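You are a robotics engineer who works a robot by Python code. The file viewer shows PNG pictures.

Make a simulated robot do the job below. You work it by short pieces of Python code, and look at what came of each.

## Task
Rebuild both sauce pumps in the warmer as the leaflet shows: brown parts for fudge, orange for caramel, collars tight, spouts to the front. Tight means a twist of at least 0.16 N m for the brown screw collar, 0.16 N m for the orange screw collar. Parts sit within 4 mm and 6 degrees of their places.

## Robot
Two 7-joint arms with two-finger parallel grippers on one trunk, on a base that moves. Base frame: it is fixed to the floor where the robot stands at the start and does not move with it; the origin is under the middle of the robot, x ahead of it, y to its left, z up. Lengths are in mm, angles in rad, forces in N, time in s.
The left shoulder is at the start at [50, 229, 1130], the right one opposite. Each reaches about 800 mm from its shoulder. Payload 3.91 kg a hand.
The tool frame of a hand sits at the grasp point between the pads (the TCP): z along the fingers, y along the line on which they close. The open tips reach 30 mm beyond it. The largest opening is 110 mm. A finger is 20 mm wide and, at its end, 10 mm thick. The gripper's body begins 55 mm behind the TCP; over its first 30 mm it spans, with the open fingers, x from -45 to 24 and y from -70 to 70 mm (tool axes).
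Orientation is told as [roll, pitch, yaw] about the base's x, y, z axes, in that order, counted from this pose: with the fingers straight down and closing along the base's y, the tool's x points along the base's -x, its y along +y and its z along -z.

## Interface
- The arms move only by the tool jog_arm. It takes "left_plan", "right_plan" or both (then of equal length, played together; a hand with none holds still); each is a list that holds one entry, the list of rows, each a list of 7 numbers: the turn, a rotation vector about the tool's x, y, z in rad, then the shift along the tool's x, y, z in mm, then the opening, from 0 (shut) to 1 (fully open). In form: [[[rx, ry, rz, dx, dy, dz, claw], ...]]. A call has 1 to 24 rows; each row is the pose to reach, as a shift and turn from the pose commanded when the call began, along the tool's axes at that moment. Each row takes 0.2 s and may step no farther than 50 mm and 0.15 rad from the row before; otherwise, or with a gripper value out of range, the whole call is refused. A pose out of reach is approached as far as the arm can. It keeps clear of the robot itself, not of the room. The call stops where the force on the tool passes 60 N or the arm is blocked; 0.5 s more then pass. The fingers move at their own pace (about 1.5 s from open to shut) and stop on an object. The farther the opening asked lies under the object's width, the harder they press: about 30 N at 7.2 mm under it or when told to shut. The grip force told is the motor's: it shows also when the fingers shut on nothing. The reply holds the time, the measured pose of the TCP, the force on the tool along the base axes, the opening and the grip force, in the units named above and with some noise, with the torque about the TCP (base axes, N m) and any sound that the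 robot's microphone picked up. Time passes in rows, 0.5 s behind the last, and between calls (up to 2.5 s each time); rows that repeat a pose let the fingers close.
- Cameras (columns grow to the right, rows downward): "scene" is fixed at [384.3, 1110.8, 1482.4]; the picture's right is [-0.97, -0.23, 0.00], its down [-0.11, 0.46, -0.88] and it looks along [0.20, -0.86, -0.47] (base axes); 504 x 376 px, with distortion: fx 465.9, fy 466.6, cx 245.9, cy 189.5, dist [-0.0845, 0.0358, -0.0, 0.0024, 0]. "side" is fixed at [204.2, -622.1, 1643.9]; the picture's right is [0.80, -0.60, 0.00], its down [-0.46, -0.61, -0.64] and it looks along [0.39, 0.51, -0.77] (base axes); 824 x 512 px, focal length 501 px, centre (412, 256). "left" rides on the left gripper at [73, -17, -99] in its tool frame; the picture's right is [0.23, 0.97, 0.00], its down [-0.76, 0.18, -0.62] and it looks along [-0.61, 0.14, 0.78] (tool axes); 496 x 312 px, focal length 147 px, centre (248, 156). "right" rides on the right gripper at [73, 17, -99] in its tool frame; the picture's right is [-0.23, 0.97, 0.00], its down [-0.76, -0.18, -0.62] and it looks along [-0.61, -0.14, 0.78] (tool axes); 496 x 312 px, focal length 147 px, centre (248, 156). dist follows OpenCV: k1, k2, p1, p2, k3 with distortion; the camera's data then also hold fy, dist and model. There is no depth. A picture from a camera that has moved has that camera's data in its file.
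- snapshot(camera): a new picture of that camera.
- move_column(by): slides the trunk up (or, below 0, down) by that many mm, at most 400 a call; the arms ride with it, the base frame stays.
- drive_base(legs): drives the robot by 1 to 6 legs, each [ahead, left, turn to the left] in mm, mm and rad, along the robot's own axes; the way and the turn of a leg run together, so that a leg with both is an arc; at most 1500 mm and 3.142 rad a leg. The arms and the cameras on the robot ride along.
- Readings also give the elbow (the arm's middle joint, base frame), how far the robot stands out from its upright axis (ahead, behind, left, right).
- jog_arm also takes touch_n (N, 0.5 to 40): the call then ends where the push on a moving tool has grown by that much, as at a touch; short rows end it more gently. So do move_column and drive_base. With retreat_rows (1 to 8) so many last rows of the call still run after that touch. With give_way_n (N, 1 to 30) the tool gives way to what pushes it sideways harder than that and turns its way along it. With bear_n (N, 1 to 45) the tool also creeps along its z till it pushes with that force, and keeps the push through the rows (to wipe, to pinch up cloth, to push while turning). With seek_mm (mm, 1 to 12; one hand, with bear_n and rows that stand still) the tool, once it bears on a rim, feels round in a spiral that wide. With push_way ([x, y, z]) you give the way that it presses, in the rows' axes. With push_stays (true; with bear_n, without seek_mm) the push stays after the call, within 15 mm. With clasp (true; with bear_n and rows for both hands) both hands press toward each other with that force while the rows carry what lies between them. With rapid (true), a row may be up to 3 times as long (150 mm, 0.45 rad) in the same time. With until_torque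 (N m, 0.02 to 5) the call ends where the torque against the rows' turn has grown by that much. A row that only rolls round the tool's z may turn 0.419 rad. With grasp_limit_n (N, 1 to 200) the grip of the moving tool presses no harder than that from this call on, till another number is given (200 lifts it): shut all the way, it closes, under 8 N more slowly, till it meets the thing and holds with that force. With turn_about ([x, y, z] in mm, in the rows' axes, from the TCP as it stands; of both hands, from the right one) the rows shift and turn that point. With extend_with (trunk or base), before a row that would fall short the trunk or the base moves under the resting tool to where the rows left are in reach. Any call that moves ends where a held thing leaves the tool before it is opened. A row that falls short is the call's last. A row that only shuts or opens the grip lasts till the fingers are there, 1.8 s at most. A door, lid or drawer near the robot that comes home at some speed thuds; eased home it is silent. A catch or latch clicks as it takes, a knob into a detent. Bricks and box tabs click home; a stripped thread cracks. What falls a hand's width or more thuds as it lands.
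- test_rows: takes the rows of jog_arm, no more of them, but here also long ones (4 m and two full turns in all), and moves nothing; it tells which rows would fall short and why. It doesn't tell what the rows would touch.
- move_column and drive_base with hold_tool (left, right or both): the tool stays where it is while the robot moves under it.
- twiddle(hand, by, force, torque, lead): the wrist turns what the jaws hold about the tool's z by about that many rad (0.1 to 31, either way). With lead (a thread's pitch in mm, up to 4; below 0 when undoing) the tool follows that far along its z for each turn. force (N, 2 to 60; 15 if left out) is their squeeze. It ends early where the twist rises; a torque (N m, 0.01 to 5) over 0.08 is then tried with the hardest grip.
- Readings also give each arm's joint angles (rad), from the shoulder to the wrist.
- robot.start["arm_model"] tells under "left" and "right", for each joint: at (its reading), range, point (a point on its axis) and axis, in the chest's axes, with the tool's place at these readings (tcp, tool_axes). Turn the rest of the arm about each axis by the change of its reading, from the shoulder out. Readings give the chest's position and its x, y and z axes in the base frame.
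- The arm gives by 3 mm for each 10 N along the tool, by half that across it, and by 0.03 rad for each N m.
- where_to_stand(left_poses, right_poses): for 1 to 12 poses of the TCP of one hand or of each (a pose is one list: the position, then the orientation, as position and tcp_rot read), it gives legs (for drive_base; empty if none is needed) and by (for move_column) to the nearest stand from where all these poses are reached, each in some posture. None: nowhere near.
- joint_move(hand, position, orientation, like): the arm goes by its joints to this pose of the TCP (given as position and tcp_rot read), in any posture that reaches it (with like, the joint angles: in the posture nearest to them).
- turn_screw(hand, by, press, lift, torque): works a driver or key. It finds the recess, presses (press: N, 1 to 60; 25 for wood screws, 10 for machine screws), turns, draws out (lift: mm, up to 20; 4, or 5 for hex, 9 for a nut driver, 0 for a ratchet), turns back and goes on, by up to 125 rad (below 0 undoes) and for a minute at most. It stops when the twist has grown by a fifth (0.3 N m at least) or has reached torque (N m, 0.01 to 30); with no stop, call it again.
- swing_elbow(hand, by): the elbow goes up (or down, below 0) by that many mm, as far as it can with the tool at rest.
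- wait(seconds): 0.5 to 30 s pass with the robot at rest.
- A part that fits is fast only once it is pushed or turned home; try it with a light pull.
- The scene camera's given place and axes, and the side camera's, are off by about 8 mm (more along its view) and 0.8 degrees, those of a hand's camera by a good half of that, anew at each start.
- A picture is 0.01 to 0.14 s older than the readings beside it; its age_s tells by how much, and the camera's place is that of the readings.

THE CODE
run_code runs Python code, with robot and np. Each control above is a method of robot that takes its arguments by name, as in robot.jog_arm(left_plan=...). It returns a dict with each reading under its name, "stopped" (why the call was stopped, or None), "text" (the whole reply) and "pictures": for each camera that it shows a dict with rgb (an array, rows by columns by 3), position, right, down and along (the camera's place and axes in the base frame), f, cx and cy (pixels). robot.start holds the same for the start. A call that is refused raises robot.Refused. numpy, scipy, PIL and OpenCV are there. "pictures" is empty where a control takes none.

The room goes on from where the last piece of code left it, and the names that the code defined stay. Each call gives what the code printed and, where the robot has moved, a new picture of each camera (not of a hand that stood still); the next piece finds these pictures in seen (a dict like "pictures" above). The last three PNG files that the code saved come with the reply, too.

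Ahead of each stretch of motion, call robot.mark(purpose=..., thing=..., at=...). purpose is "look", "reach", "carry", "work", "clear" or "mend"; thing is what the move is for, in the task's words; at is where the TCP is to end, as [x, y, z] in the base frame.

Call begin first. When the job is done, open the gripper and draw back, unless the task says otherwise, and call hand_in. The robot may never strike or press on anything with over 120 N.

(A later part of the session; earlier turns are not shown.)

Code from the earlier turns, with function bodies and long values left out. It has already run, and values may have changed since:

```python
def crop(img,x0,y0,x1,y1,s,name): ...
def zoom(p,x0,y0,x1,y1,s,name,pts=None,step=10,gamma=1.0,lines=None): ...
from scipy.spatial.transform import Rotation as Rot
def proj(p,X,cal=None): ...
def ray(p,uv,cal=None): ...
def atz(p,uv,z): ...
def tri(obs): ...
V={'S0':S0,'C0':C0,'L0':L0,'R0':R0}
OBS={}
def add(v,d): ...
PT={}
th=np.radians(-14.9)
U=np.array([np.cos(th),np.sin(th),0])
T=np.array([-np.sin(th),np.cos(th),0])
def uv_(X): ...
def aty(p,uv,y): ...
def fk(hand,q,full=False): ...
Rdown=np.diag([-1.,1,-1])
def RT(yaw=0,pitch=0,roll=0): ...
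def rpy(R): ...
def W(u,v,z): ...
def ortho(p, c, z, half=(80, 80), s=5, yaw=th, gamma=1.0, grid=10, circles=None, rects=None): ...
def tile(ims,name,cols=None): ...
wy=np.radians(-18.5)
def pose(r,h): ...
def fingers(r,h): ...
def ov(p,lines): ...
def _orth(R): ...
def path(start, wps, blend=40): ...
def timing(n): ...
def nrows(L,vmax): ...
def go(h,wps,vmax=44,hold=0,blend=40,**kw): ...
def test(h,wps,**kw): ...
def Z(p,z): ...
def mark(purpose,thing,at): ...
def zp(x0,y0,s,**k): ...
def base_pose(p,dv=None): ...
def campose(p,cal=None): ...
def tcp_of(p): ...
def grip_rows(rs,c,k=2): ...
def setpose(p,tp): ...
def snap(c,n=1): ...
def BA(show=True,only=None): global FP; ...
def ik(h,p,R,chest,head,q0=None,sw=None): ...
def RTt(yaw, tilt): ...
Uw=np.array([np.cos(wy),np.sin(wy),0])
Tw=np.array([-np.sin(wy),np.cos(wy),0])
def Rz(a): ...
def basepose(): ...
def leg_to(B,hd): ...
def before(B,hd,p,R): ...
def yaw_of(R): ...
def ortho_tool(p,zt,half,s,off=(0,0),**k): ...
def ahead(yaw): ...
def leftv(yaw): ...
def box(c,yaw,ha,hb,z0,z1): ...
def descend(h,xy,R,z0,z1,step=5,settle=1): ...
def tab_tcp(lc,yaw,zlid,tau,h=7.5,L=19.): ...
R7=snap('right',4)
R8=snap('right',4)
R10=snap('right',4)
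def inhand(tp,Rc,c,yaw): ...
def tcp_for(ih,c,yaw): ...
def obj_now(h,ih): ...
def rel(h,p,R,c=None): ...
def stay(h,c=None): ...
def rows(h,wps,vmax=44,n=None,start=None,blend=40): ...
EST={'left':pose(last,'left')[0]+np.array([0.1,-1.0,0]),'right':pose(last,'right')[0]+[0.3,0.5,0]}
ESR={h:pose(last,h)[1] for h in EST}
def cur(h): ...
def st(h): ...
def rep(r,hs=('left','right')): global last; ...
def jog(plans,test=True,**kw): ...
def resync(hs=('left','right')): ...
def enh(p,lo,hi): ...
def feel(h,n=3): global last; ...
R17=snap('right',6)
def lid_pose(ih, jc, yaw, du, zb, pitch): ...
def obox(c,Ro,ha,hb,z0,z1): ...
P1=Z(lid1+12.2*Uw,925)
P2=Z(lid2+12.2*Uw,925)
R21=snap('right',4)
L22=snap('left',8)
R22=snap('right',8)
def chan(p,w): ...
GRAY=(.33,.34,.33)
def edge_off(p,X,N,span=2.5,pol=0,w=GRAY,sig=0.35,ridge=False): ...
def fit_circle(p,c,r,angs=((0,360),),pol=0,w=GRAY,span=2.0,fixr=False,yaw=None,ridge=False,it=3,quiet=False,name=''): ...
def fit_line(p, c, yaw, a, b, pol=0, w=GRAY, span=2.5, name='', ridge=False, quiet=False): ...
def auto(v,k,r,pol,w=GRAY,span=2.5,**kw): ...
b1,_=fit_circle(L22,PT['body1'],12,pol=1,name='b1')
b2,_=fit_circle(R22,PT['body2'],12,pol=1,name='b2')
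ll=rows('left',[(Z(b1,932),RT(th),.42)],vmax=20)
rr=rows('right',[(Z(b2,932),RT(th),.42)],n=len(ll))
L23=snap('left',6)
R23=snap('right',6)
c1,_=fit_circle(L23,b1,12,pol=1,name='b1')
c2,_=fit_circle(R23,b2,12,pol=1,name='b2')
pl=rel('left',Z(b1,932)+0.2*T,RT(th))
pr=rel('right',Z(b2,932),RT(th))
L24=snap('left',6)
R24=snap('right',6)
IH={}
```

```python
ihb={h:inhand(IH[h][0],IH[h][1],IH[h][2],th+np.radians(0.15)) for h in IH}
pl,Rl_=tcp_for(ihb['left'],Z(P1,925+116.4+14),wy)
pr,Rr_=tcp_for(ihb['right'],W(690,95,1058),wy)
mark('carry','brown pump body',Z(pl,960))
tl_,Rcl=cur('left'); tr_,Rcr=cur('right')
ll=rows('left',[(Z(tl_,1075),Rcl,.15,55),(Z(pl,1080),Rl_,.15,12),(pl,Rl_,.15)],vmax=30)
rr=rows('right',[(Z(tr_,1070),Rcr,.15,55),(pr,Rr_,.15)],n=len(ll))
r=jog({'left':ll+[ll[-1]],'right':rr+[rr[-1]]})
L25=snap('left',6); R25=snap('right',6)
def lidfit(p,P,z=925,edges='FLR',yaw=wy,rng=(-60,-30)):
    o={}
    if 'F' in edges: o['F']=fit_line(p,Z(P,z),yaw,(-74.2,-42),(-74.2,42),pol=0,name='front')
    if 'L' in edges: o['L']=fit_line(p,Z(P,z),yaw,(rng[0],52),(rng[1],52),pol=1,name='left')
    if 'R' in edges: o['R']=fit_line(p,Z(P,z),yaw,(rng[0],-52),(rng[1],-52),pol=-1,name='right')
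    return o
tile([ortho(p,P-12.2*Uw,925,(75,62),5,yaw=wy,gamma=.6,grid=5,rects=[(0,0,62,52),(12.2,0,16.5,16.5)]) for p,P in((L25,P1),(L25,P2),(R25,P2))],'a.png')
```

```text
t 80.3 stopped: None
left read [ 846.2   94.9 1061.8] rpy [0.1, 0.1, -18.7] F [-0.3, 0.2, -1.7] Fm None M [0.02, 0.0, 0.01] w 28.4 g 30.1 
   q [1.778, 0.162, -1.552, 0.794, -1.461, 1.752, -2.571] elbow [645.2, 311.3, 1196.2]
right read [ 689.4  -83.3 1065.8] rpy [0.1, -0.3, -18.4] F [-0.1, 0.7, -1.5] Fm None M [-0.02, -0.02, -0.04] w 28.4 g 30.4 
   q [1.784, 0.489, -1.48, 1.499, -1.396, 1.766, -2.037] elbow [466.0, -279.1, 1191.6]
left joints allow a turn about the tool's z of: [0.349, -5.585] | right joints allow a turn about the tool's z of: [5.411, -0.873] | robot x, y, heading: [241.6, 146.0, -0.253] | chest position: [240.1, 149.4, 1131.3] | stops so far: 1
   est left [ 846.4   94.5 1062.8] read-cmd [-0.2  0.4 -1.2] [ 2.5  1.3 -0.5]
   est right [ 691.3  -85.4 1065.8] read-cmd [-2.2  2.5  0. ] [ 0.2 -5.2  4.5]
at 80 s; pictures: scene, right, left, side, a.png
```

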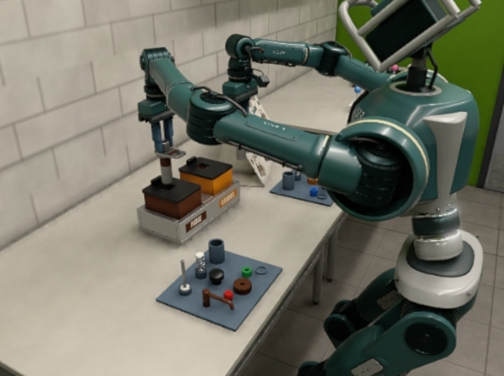

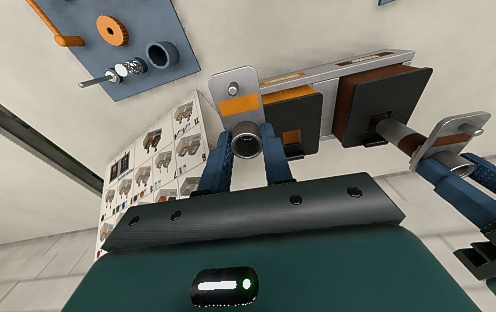

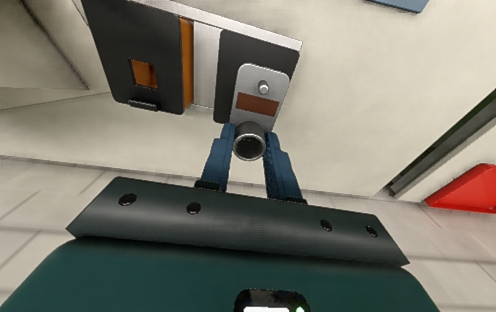

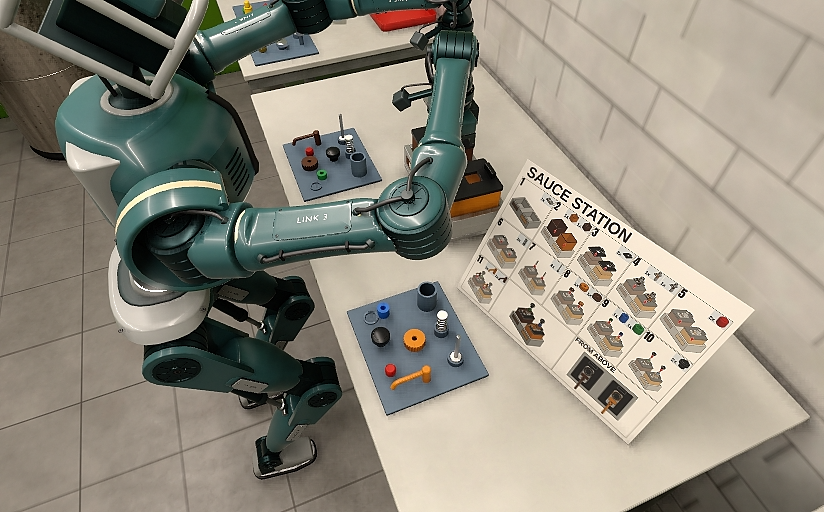

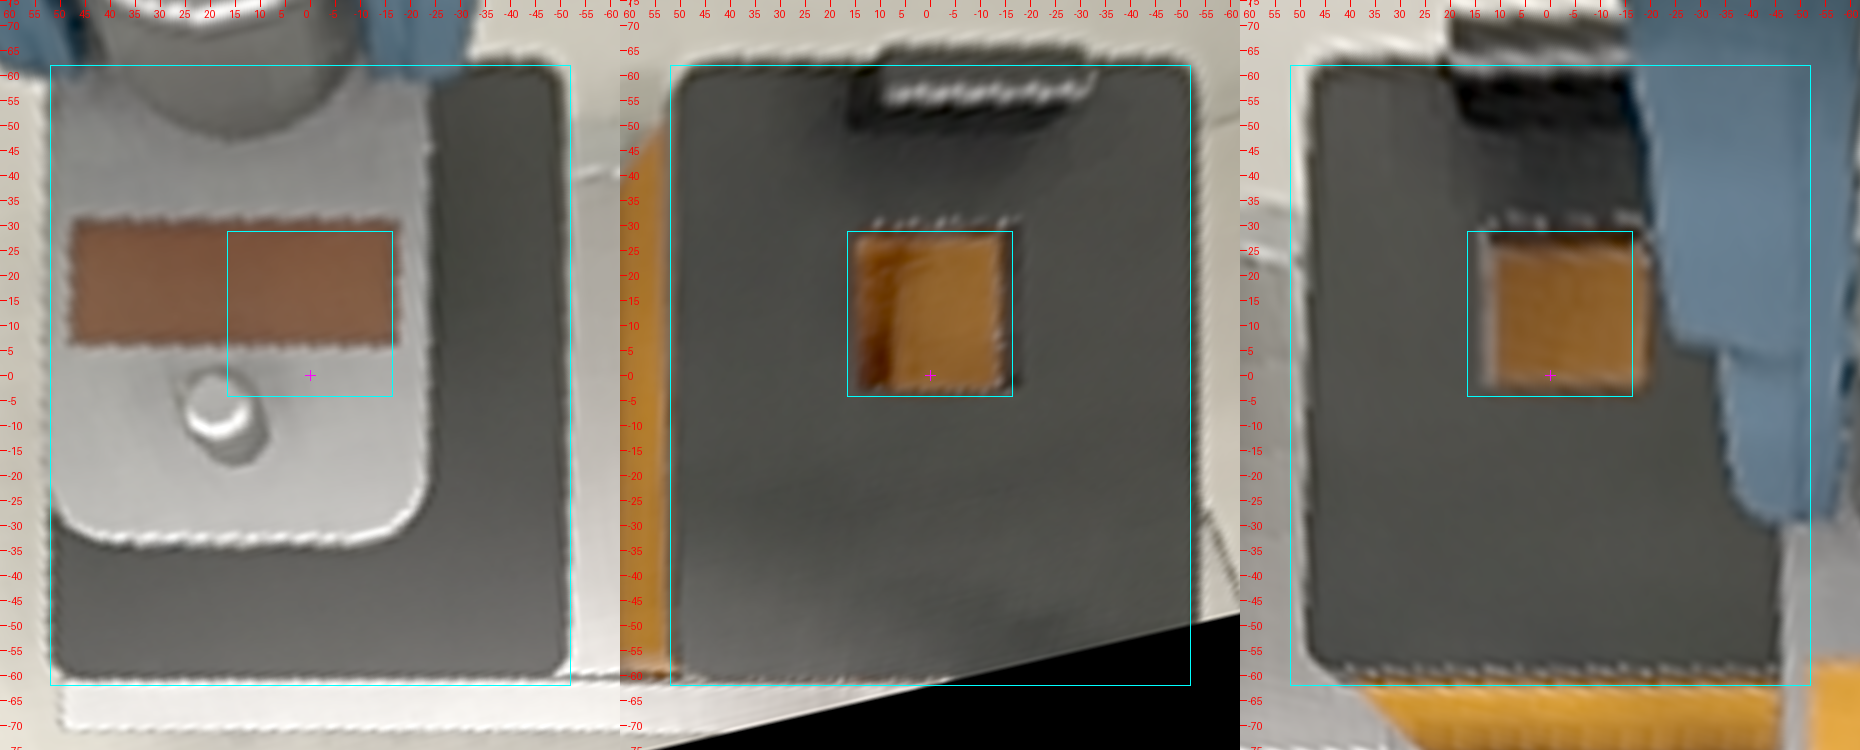

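```python
P1l=P1+1.0*Uw+0.2*Tw
pl,Rl_=tcp_for(ihb['left'],Z(P1l,968),wy)
r=jog({'left':descend('left',pl,Rl_,1058,pl[2],step=5,settle=0)+[rel('left',pl,Rl_)]},touch_n=5)
L26=snap('left',6); R26=snap('right',6)
c,Ro=obj_now('left',ihb['left']); print(c,P1l)
c_,_=fit_circle(L26,c,12.2,pol=1,name='neck')
o=lidfit(L26,P1l,edges='LR',rng=(-55,-10))
tile([ortho(L26,P1l-12.2*Uw,925,(75,62),5,yaw=wy,gamma=.6,grid=5,rects=[(0,0,62,52),(12.2,0,16.5,16.5)]),zoom(R26,340,70,460,170,8,'b.png',gamma=.6)],'a.png')
```

```text
t 82.0 stopped: stopped in row 6 (left hand): the force on the tool changed by as much as was asked; the commanded pose now lies on the row's line, as far along as the tool got
left read [ 847.8   93.7 1045.3] rpy [0.1, 0.0, -18.7] F [-1.2, 1.0, 0.2] Fm None M [0.0, -0.06, 0.0] w 28.4 g 29.9 
   q [1.752, 0.166, -1.559, 0.805, -1.471, 1.724, -2.567] elbow [648.4, 314.7, 1185.9]
left joints allow a turn about the tool's z of: [0.349, -5.585] | robot x, y, heading: [241.6, 146.0, -0.253] | chest position: [239.8, 149.5, 1131.3] | stops so far: 1
   est left [ 847.5   94.3 1045.3] read-cmd [ 0.4 -0.7  0. ] [ 1.9 -0.6 -0.5]
[ 847.    94.4 1037.7] [847.   94.4 925. ]
neck centre [846.87, 94.38, 1037.74] shift(u,v) [-0.13, -0.04] r 12.13 mad 0.1 n 86 / 90
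left mid [-32.5, 52.4] turn deg 0.28 mad 0.14
right mid [-32.5, -51.5] turn deg 0.18 mad 0.15
at 82 s; pictures: scene, left, side, b.png, a.png
```

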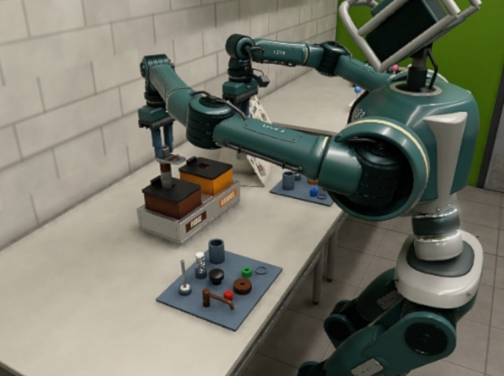

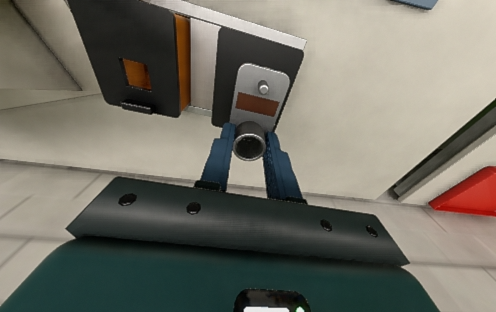

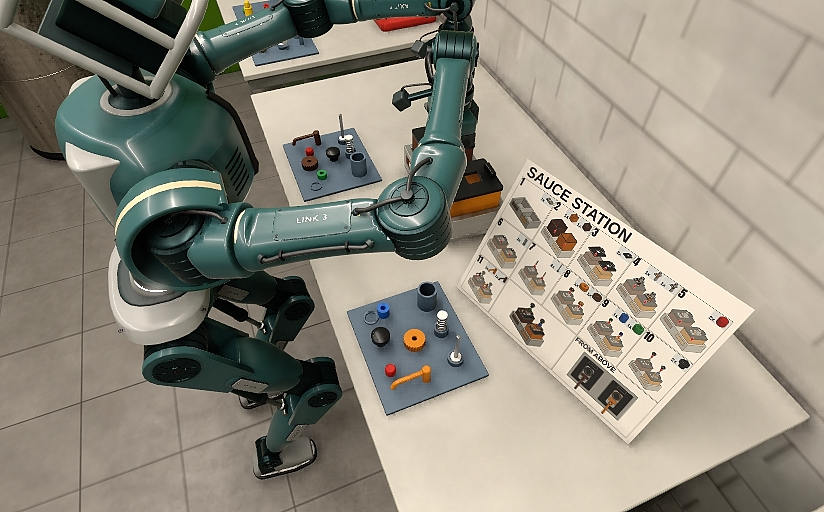

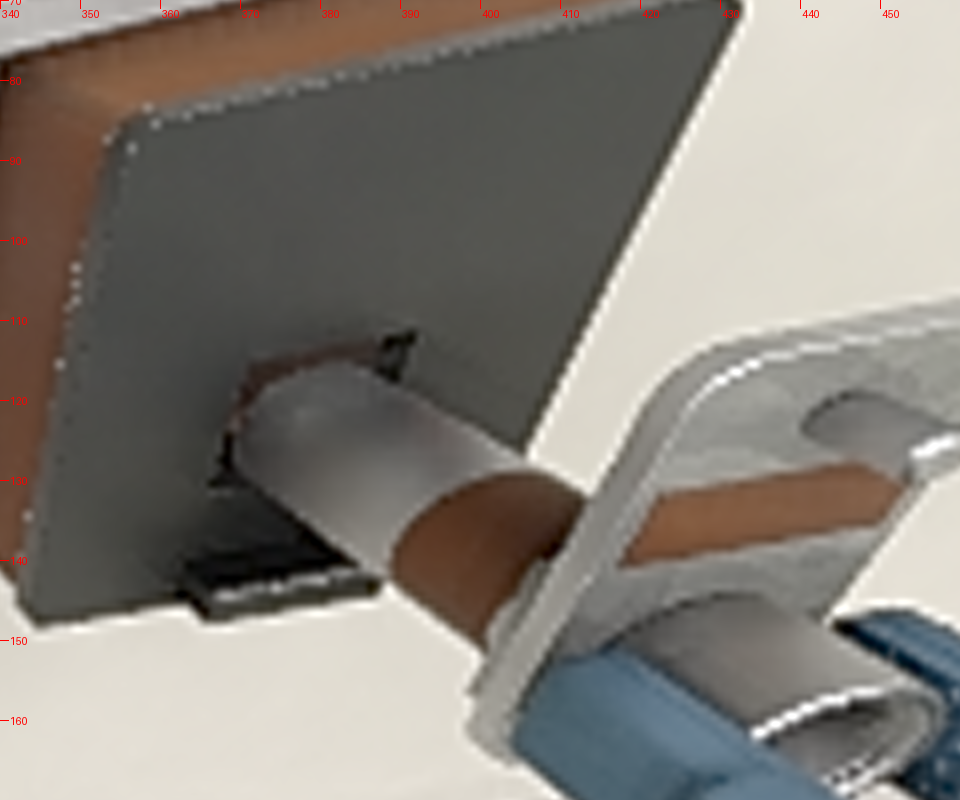

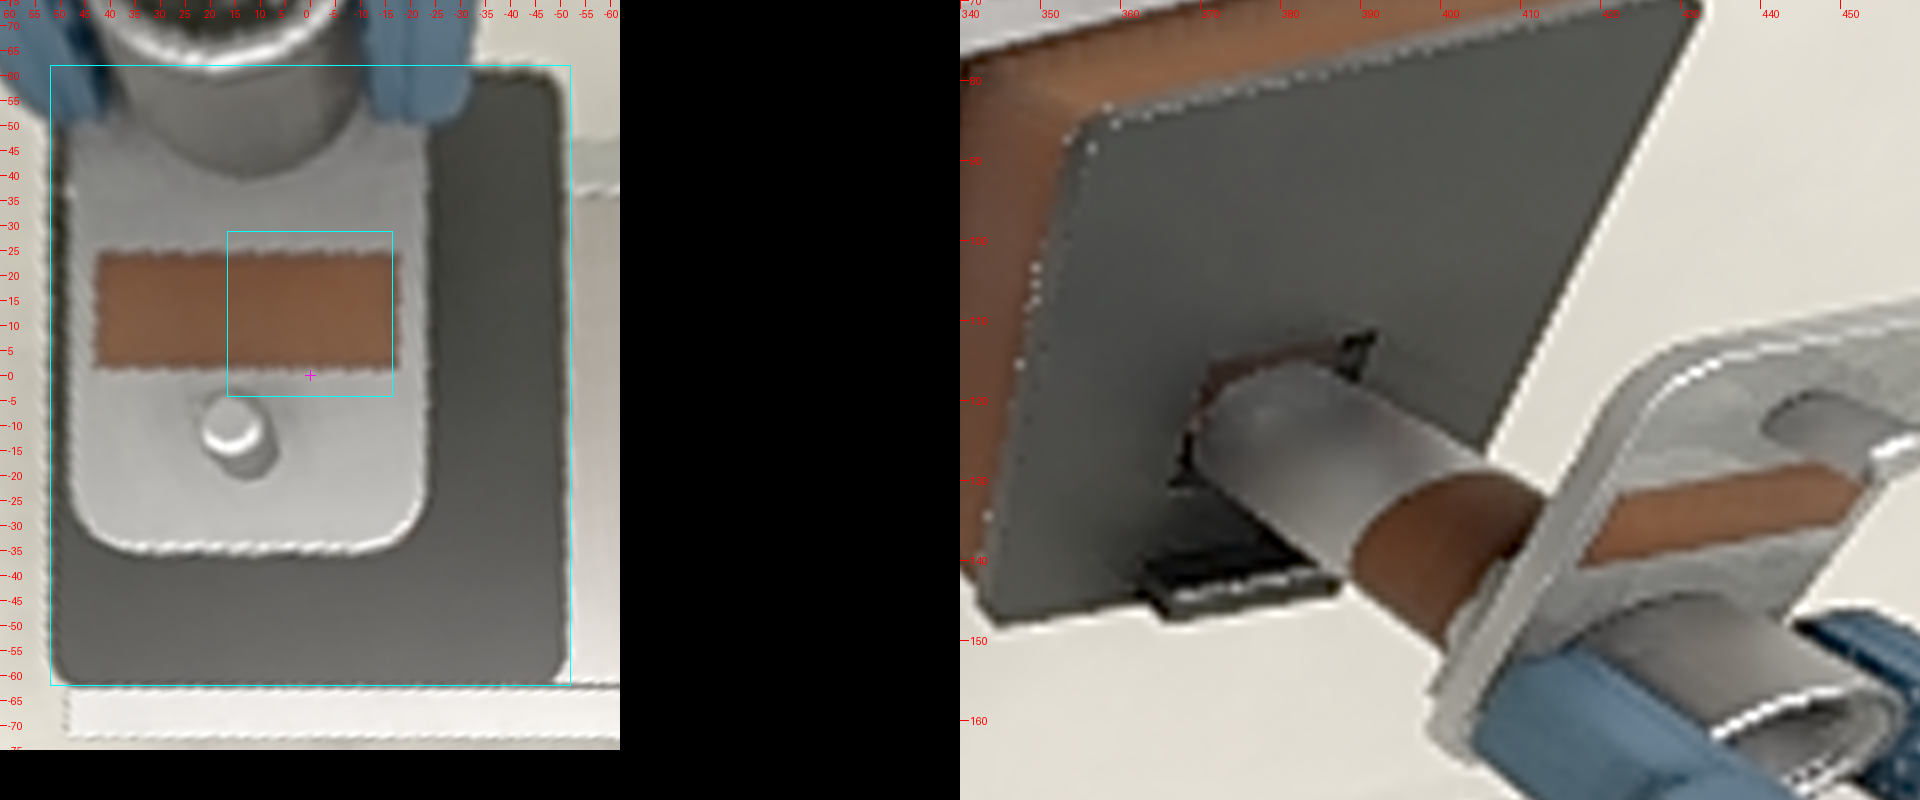

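```python
S26=snap('side',6); C26=snap('scene',8)
tile([ortho(enh(R26,0,200),P1l,925,(30,30),14,yaw=wy,gamma=.6,grid=5,rects=[(0,0,16.5,16.5)],circles=[(0,0,14.5)]),ortho(enh(C26,0,200),P1l,925,(30,30),14,yaw=wy,gamma=.6,grid=5,rects=[(0,0,16.5,16.5)],circles=[(0,0,14.5)])],'a.png')
```

```text
at 82 s; pictures: a.png
```

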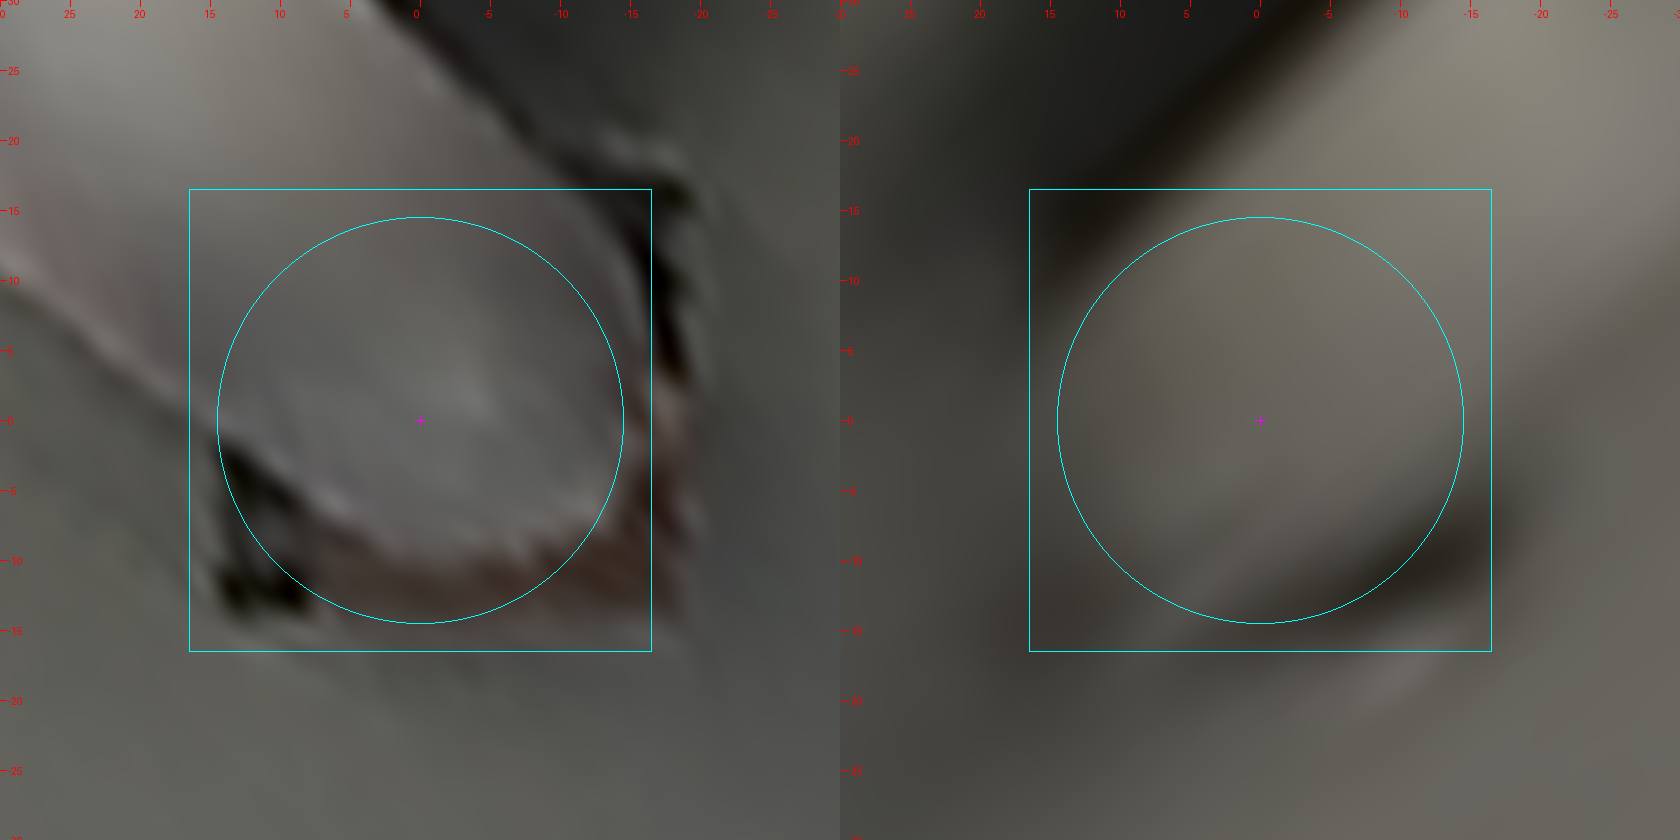

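```python
def fit_cyl(p,c,r,z0,z1,w=GRAY,span=3,name='',pols=(0,0),quiet=False):
    o,_=campose(p); d=Z(c,0)-Z(o,0); D=np.linalg.norm(d); d/=D; n=np.array([-d[1],d[0],0]); zs=np.linspace(z0,z1,30); res=[]
    for s,pol in zip((1,-1),pols):
        X=np.array([Z(c,z)+s*r*n for z in zs]); e,g=edge_off(p,X,np.tile(s*n,(30,1)),span,pol,w,sig=0.4)
        w0=(g>0.3*np.median(g))*1.; wt=w0.copy(); M=np.c_[np.ones(30),zs-zs.mean()]
        for j in range(6): x=np.linalg.lstsq(M*wt[:,None],e*wt,rcond=None)[0]; q=e-M@x; wt=w0/np.sqrt(1+(q/0.3)**2)
        res.append((s*x[0],s*x[1],np.median(np.abs(q))))
    off=(res[0][0]+res[1][0])/2; sl=(res[0][1]+res[1][1])/2; rr=r+(res[0][0]-res[1][0])/2
    if not quiet: print(name,'n(u,v)',np.round([n@Uw,n@Tw],2).tolist(),'off',round(off,2),'r',round(rr,2),'lean deg',round(np.degrees(sl),2),np.round(np.degrees([res[0][1],res[1][1]]),2).tolist(),'mad',round(res[0][2],2),round(res[1][2],2))
    return off,n,sl,rr
fit_cyl(R26,P1l+3*Uw-1.5*Tw,14.5,935,962,name='R low'); fit_cyl(R26,P1l+3*Uw-1.5*Tw,14.5,972,990,name='R up')
fit_cyl(C26,P1l+1*Uw,14.5,932,962,name='C low',span=4); fit_cyl(C26,P1l+1*Uw,14.5,972,995,name='C up',span=4)
for p in (L24,L25,L26,R24,R25,R26):
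    tp,Rc=tcp_of(p); h=p['cam']; c=tp+Rc@ihb[h][0]; y=rpy(Rc)[2]
    q=dict(p); q.pop('dv',None); setpose(q,(np.array([0,0,1000.]),Rdown)); c=np.array([0,0,1000.])+Rdown@ihb[h][0]
    cc,rr=fit_circle(q,c,12.2,pol=1,yaw=0,quiet=True); cz=c-[0,0,22.4]
    print(h,cc-c,round(rr,2),[round(fit_line(q,cz,0,(a,-14),(a,14),quiet=True,span=1.5)[0],2) for a in(-22.5,-36.3,-57.3)],[round(fit_line(q,cz,0,(-48,b),(-25,b),pol=-np.sign(b),quiet=True)[1],2) for b in(20.5,-20.5)])
tile([zoom(C26,140,140,200,200,14,'a.png',gamma=.6,lines=[proj(C26,[Z(P1l+s*14.5*np.array([.93,.36,0]),z) for z in(925,1005)]) for s in(1,-1)]),zoom(C26,225,75,275,150,11,'a.png',gamma=.6)],'a.png')
```

```text
R low n(u,v) [-0.77, 0.64] off -1.59 r 14.64 lean deg -0.38 [-0.22, -0.54] mad 0.12 0.06
R up n(u,v) [-0.77, 0.64] off -1.28 r 14.72 lean deg 3.56 [6.32, 0.8] mad 0.76 0.06
C low n(u,v) [0.73, 0.68] off 1.31 r 13.71 lean deg -2.0 [2.56, -6.56] mad 0.21 0.38
C up n(u,v) [0.73, 0.68] off 0.47 r 13.73 lean deg -1.18 [-1.48, -0.88] mad 0.13 0.08
left [0. 0. 0.] 12.15 [np.float64(-22.47), np.float64(-36.16), np.float64(-56.86)] [np.float64(20.39), np.float64(-20.46)]
left [-0.1 -0.   0. ] 12.14 [np.float64(-22.44), np.float64(-36.13), np.float64(-57.17)] [np.float64(19.33), np.float64(-20.71)]
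left [-0.1 -0.1  0. ] 12.13 [np.float64(-22.43), np.float64(-36.14), np.float64(-57.18)] [np.float64(20.61), np.float64(-20.71)]
right [ 0. -0.  0.] 12.31 [np.float64(-21.93), np.float64(-36.14), np.float64(-56.67)] [np.float64(20.5), np.float64(-20.24)]
right [-0.1 -0.   0. ] 12.23 [np.float64(-22.55), np.float64(-35.38), np.float64(-56.62)] [np.float64(20.26), np.float64(-19.52)]
right [-0.1  0.1  0. ] 12.24 [np.float64(-22.53), np.float64(-35.77), np.float64(-56.62)] [np.float64(20.24), np.float64(-21.95)]
at 82 s; pictures: a.png
```

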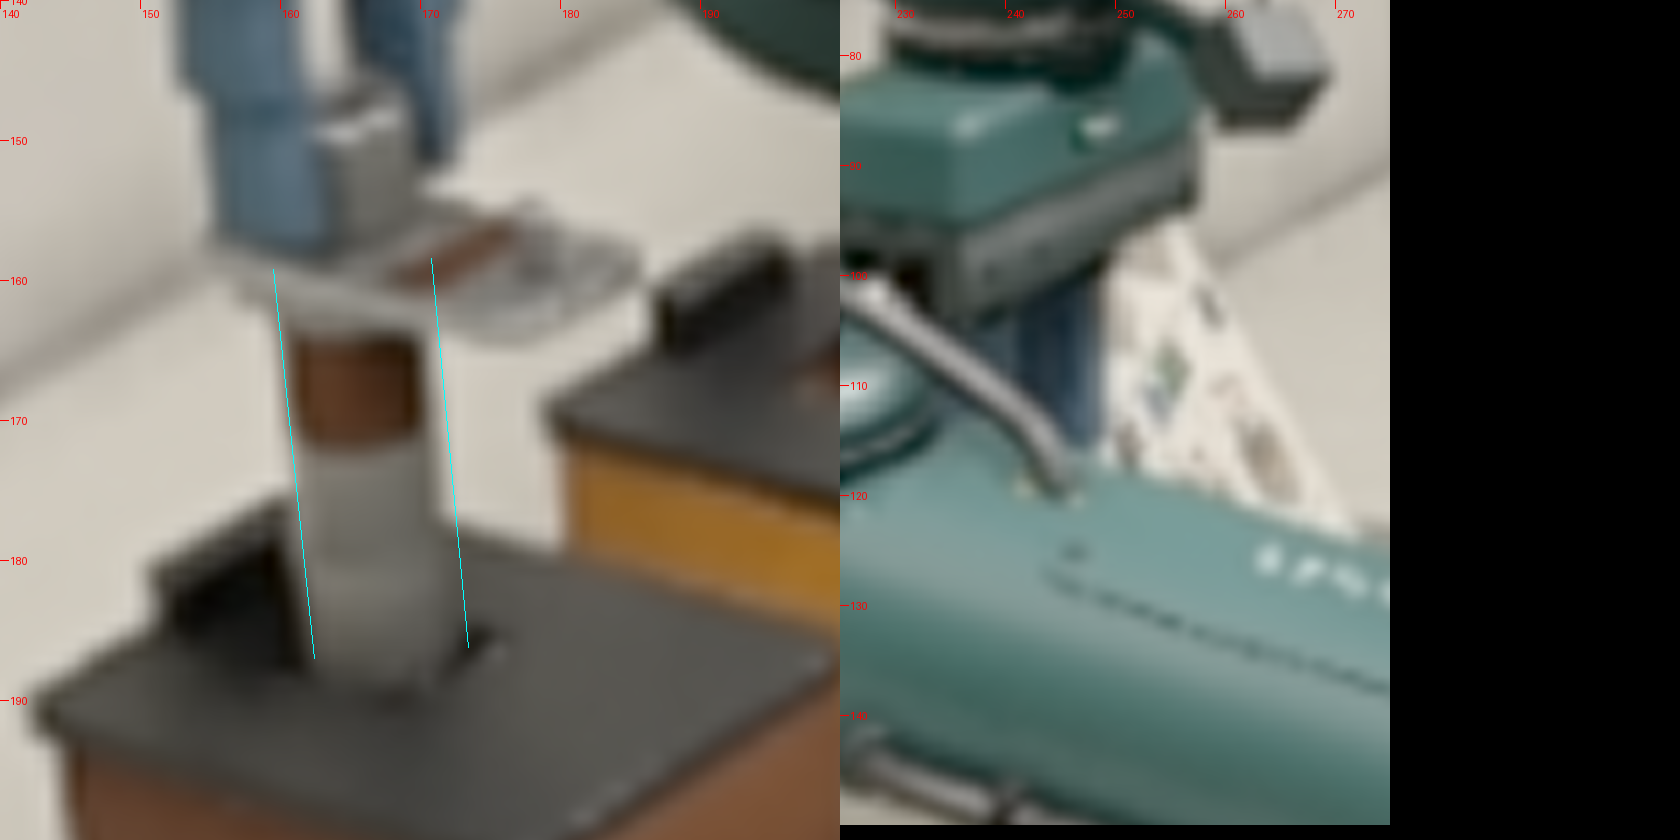

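```python
def body_tcp(h,c,yaw,pitch):
    Ro=Rz(yaw)@Rot.from_euler('y',pitch).as_matrix(); R=Ro@ihb[h][1].T; return np.array(c)-R@ihb[h][0],R
PB=np.radians(0.6)
pl,Rl_=body_tcp('left',Z(P1l-1.3*Uw+0.1*Tw,968),wy,PB)
tp,Rc=cur('left')
r=jog({'left':[rel('left',tp+[0,0,2],Rc)]+descend('left',pl,Rl_,1047,pl[2],step=5,settle=0)+[rel('left',pl,Rl_)]},touch_n=5)
L27=snap('left',6); R27=snap('right',6); C27=snap('scene',6)
c,Ro=obj_now('left',ihb['left']); print(c,P1l)
c_,_=fit_circle(L27,c,12.2,pol=1,name='neck')
o=lidfit(L27,P1l,edges='LR',rng=(-40,10))
tile([ortho(L27,P1l-12.2*Uw,925,(75,62),5,yaw=wy,gamma=.6,grid=5,rects=[(0,0,62,52),(12.2,0,16.5,16.5)]),zoom(R27,350,80,440,160,11,'b.png',gamma=.6)],'a.png')
```

```text
t 85.7 stopped: None
left read [847.   94.1 976. ] rpy [-0.1, 0.5, -18.8] F [-0.5, -0.3, -1.4] Fm None M [0.0, -0.01, 0.0] w 28.4 g 29.9 
   q [1.641, 0.201, -1.588, 0.88, -1.508, 1.618, -2.536] elbow [654.1, 322.7, 1154.0]
left joints allow a turn about the tool's z of: [0.349, -5.585] | robot x, y, heading: [241.6, 146.0, -0.253] | chest position: [240.1, 149.4, 1131.3] | stops so far: 1
   est left [846.4  94.8 975.6] read-cmd [ 0.7 -0.7  0.4] [-2.3 -0.8 -2.5]
[845.8  94.9 968. ] [847.   94.4 925. ]
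neck centre [845.73, 94.85, 968.04] shift(u,v) [-0.1, -0.06] r 12.09 mad 0.11 n 85 / 90
left mid [-15.0, 52.4] turn deg 0.09 mad 0.09
right mid [-15.0, -51.04] turn deg 0.51 mad 0.11
at 86 s; pictures: scene, left, side, b.png, a.png
```

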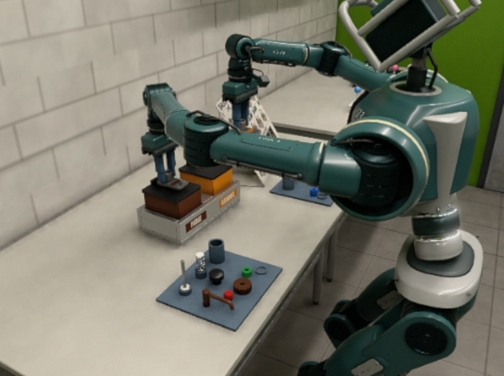

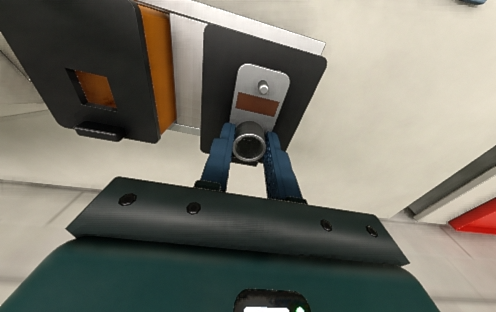

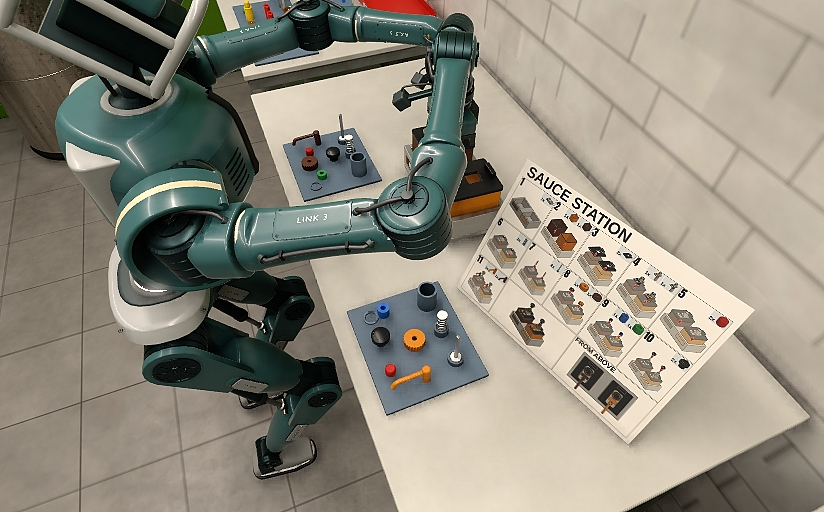

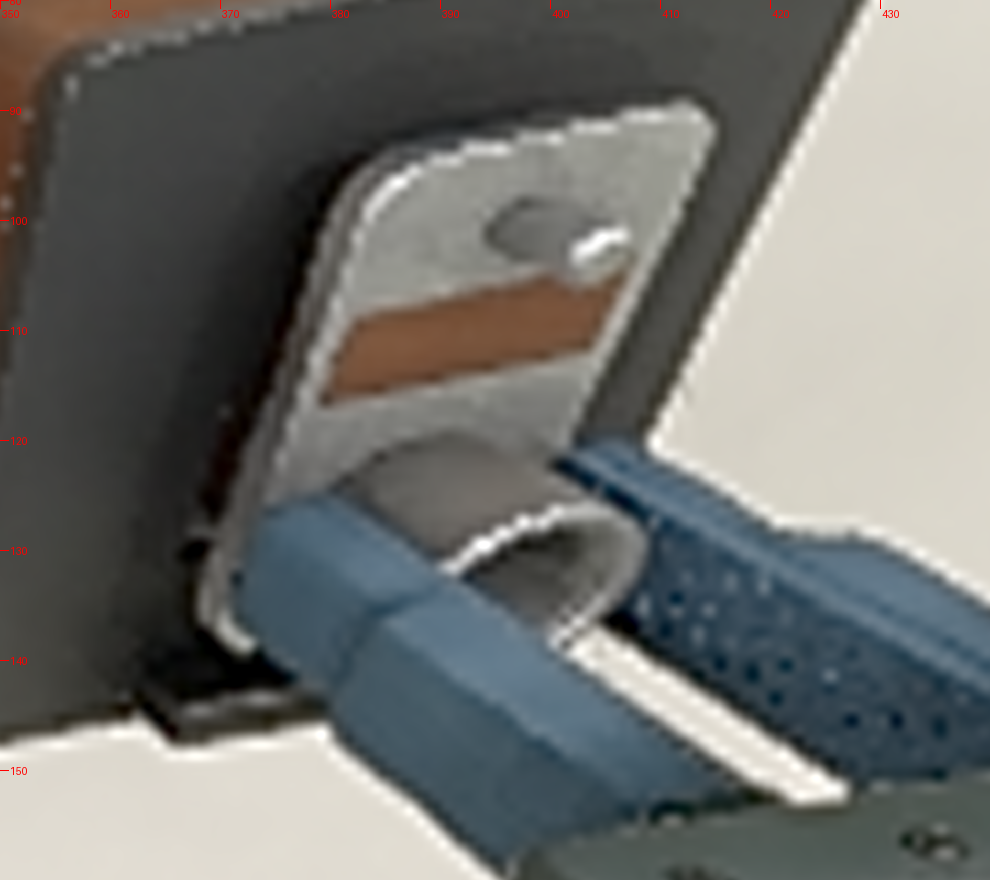

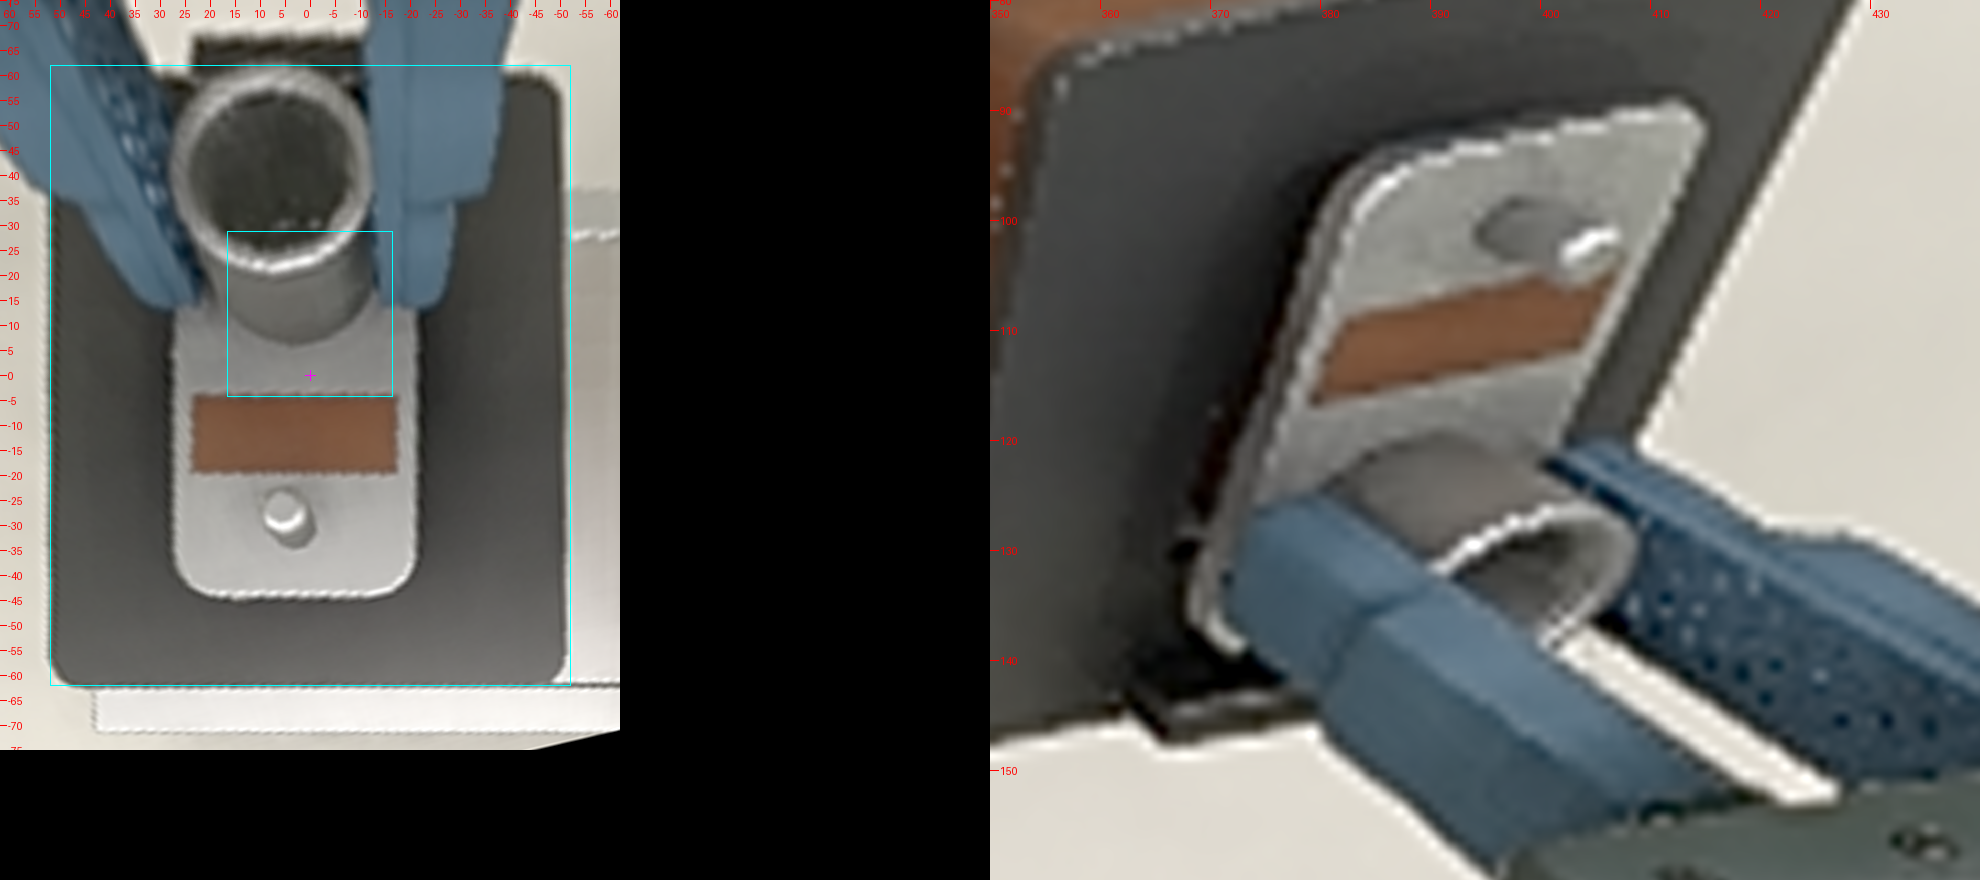

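```python
pl,Rl_=body_tcp('left',Z(P1l-0.9*Uw+0.65*Tw,953),wy+np.radians(.25),PB)
r=jog({'left':descend('left',pl,Rl_,973,954,step=2.5,settle=0)},touch_n=5)
L28=snap('left',6); R28=snap('right',6); C28=snap('scene',6)
c,Ro=obj_now('left',ihb['left']); print(c,P1l)
c_,_=fit_circle(L28,c,12.2,pol=1,name='neck')
o=lidfit(L28,P1l,edges='LR',rng=(-40,10))
tile([ortho(L28,P1l-12.2*Uw,925,(75,62),5,yaw=wy,gamma=.6,grid=5,rects=[(0,0,62,52),(12.2,0,16.5,16.5)]),zoom(R28,350,80,440,160,10,'a.png',gamma=.6)],'a.png')
```

```text
t 87.0 stopped: stopped in row 4 (left hand): the force on the tool changed by as much as was asked; the commanded pose now lies on the row's line, as far along as the tool got
left read [848.1  94.3 971.4] rpy [-0.1, 0.3, -18.2] F [-0.4, -0.6, 0.8] Fm None M [0.01, -0.04, 0.01] w 28.4 g 29.9 
   q [1.635, 0.201, -1.59, 0.878, -1.511, 1.611, -2.527] elbow [654.5, 324.8, 1150.9]
left joints allow a turn about the tool's z of: [0.349, -5.585] | robot x, y, heading: [241.6, 146.0, -0.253] | chest position: [239.8, 149.5, 1131.3] | stops so far: 1
   est left [847.   95.1 971.4] read-cmd [ 1.2 -0.9  0. ] [-3.3 -3.6  4.2]
[846.5  95.3 963.8] [847.   94.4 925. ]
neck centre [846.36, 95.23, 963.84] shift(u,v) [-0.08, -0.05] r 12.1 mad 0.12 n 86 / 90
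left mid [-15.0, 53.07] turn deg 0.1 mad 0.06
right mid [-15.0, -50.43] turn deg 0.37 mad 0.11
at 87 s; pictures: scene, left, side, a.png
```

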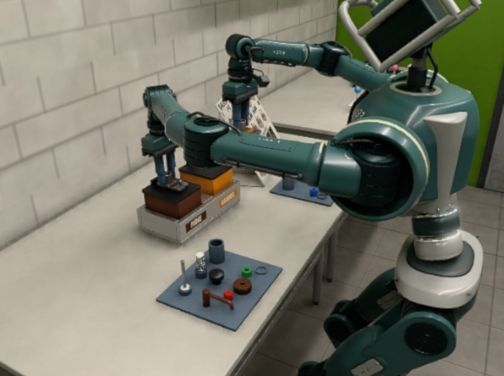

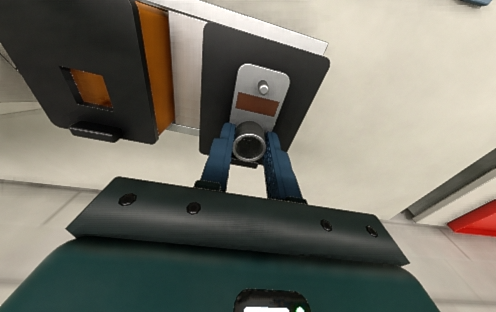

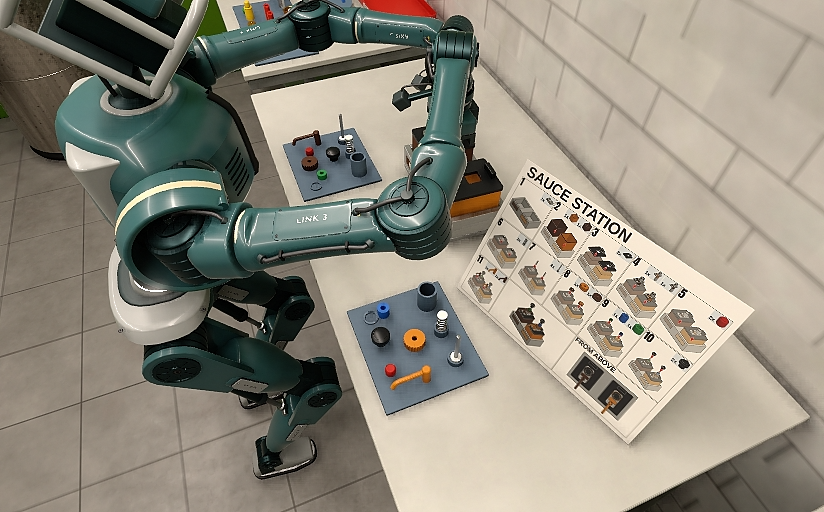

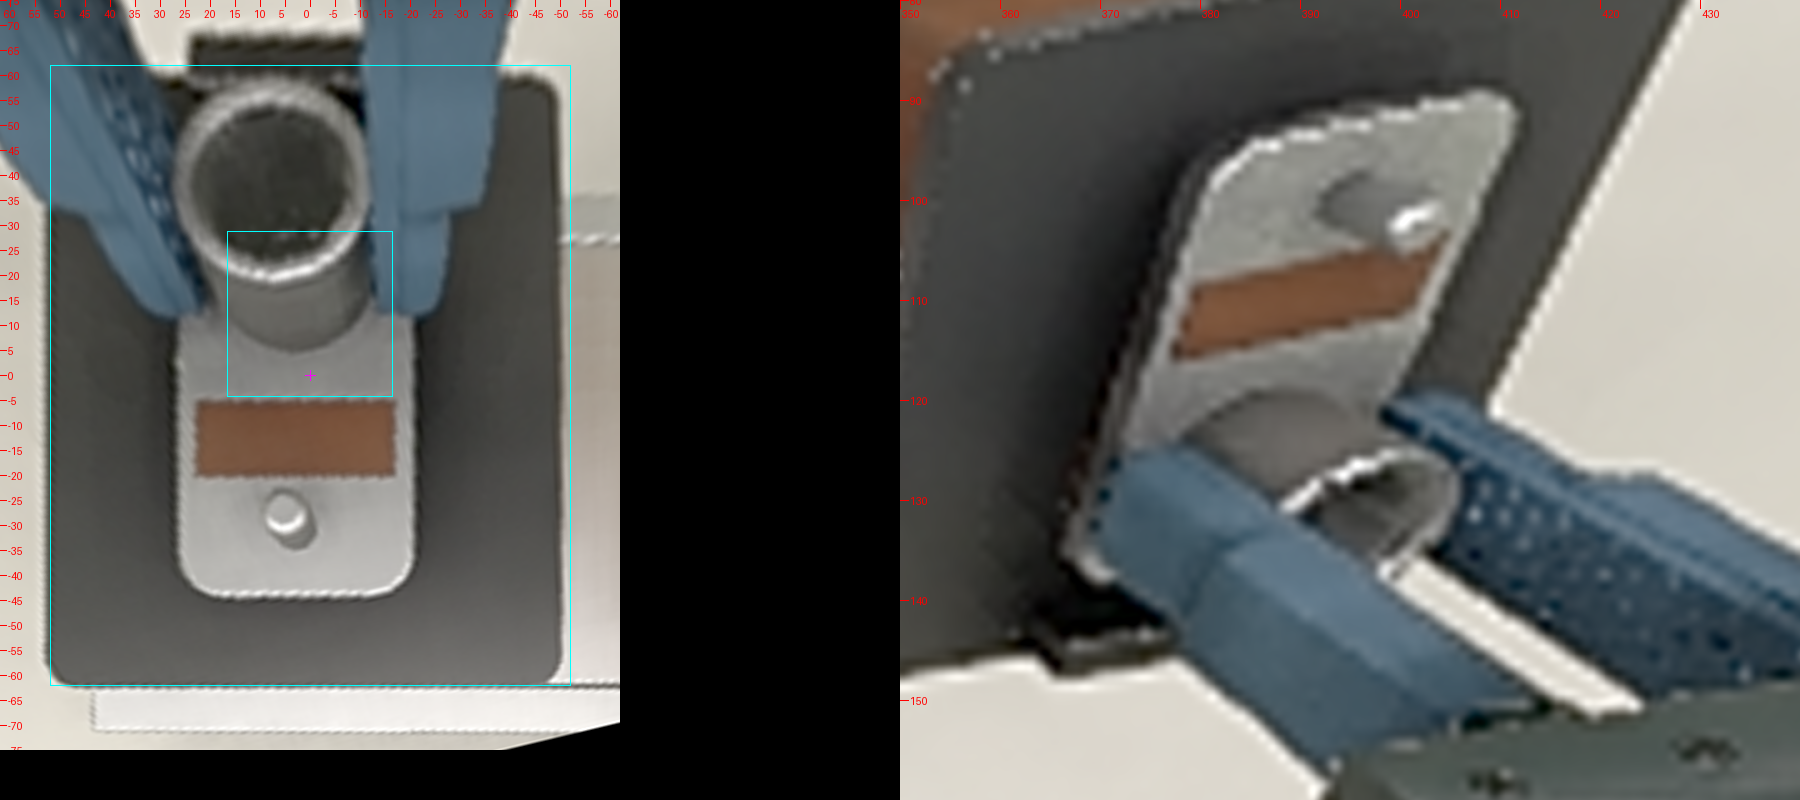

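```python
tp,Rc=cur('left')
mark('work','brown pump body',Z(tp,960))
rs=[rel('left',tp+d*Tw+0.15*d*Uw,Rc) for d in (0.5,1.0,1.4)]; rs+=[rs[-1]]*6
r=jog({'left':rs},bear_n=5)
L29=snap('left',6)
c,Ro=obj_now('left',ihb['left']); print(c,P1l)
c_,_=fit_circle(L29,c,12.2,pol=1,name='neck')
o=lidfit(L29,P1l,edges='LR',rng=(-40,10))
tile([ortho(L29,P1l-12.2*Uw,925,(75,62),5,yaw=wy,gamma=.6,grid=5,rects=[(0,0,62,52),(12.2,0,16.5,16.5)]),zoom(snap('right',4),350,80,440,160,10,'a.png',gamma=.6)],'a.png')
```

```text
t 89.0 stopped: None
left read [847.1  95.6 971.8] rpy [-0.2, 0.1, -18.3] F [-0.1, -1.5, 2.3] Fm [0.12, -1.32, 3.46] M [0.01, -0.11, 0.0] w 28.4 g 29.6 
   q [1.634, 0.206, -1.59, 0.887, -1.513, 1.607, -2.525] elbow [653.0, 324.3, 1150.5]
left joints allow a turn about the tool's z of: [0.349, -5.585] | robot x, y, heading: [241.6, 146.0, -0.253] | chest position: [239.8, 149.3, 1131.3] | stops so far: 1
   est left [847.6  96.4 971.8] read-cmd [-0.5 -0.8  0. ] [-6.1 -6.4  1.7]
[847.1  96.5 964.2] [847.   94.4 925. ]
neck centre [847.01, 96.47, 964.24] shift(u,v) [-0.08, -0.06] r 12.12 mad 0.1 n 86 / 90
left mid [-15.0, 53.64] turn deg -0.16 mad 0.04
right mid [-15.0, -50.16] turn deg 0.41 mad 0.1
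at 89 s; pictures: scene, side, a.png
```

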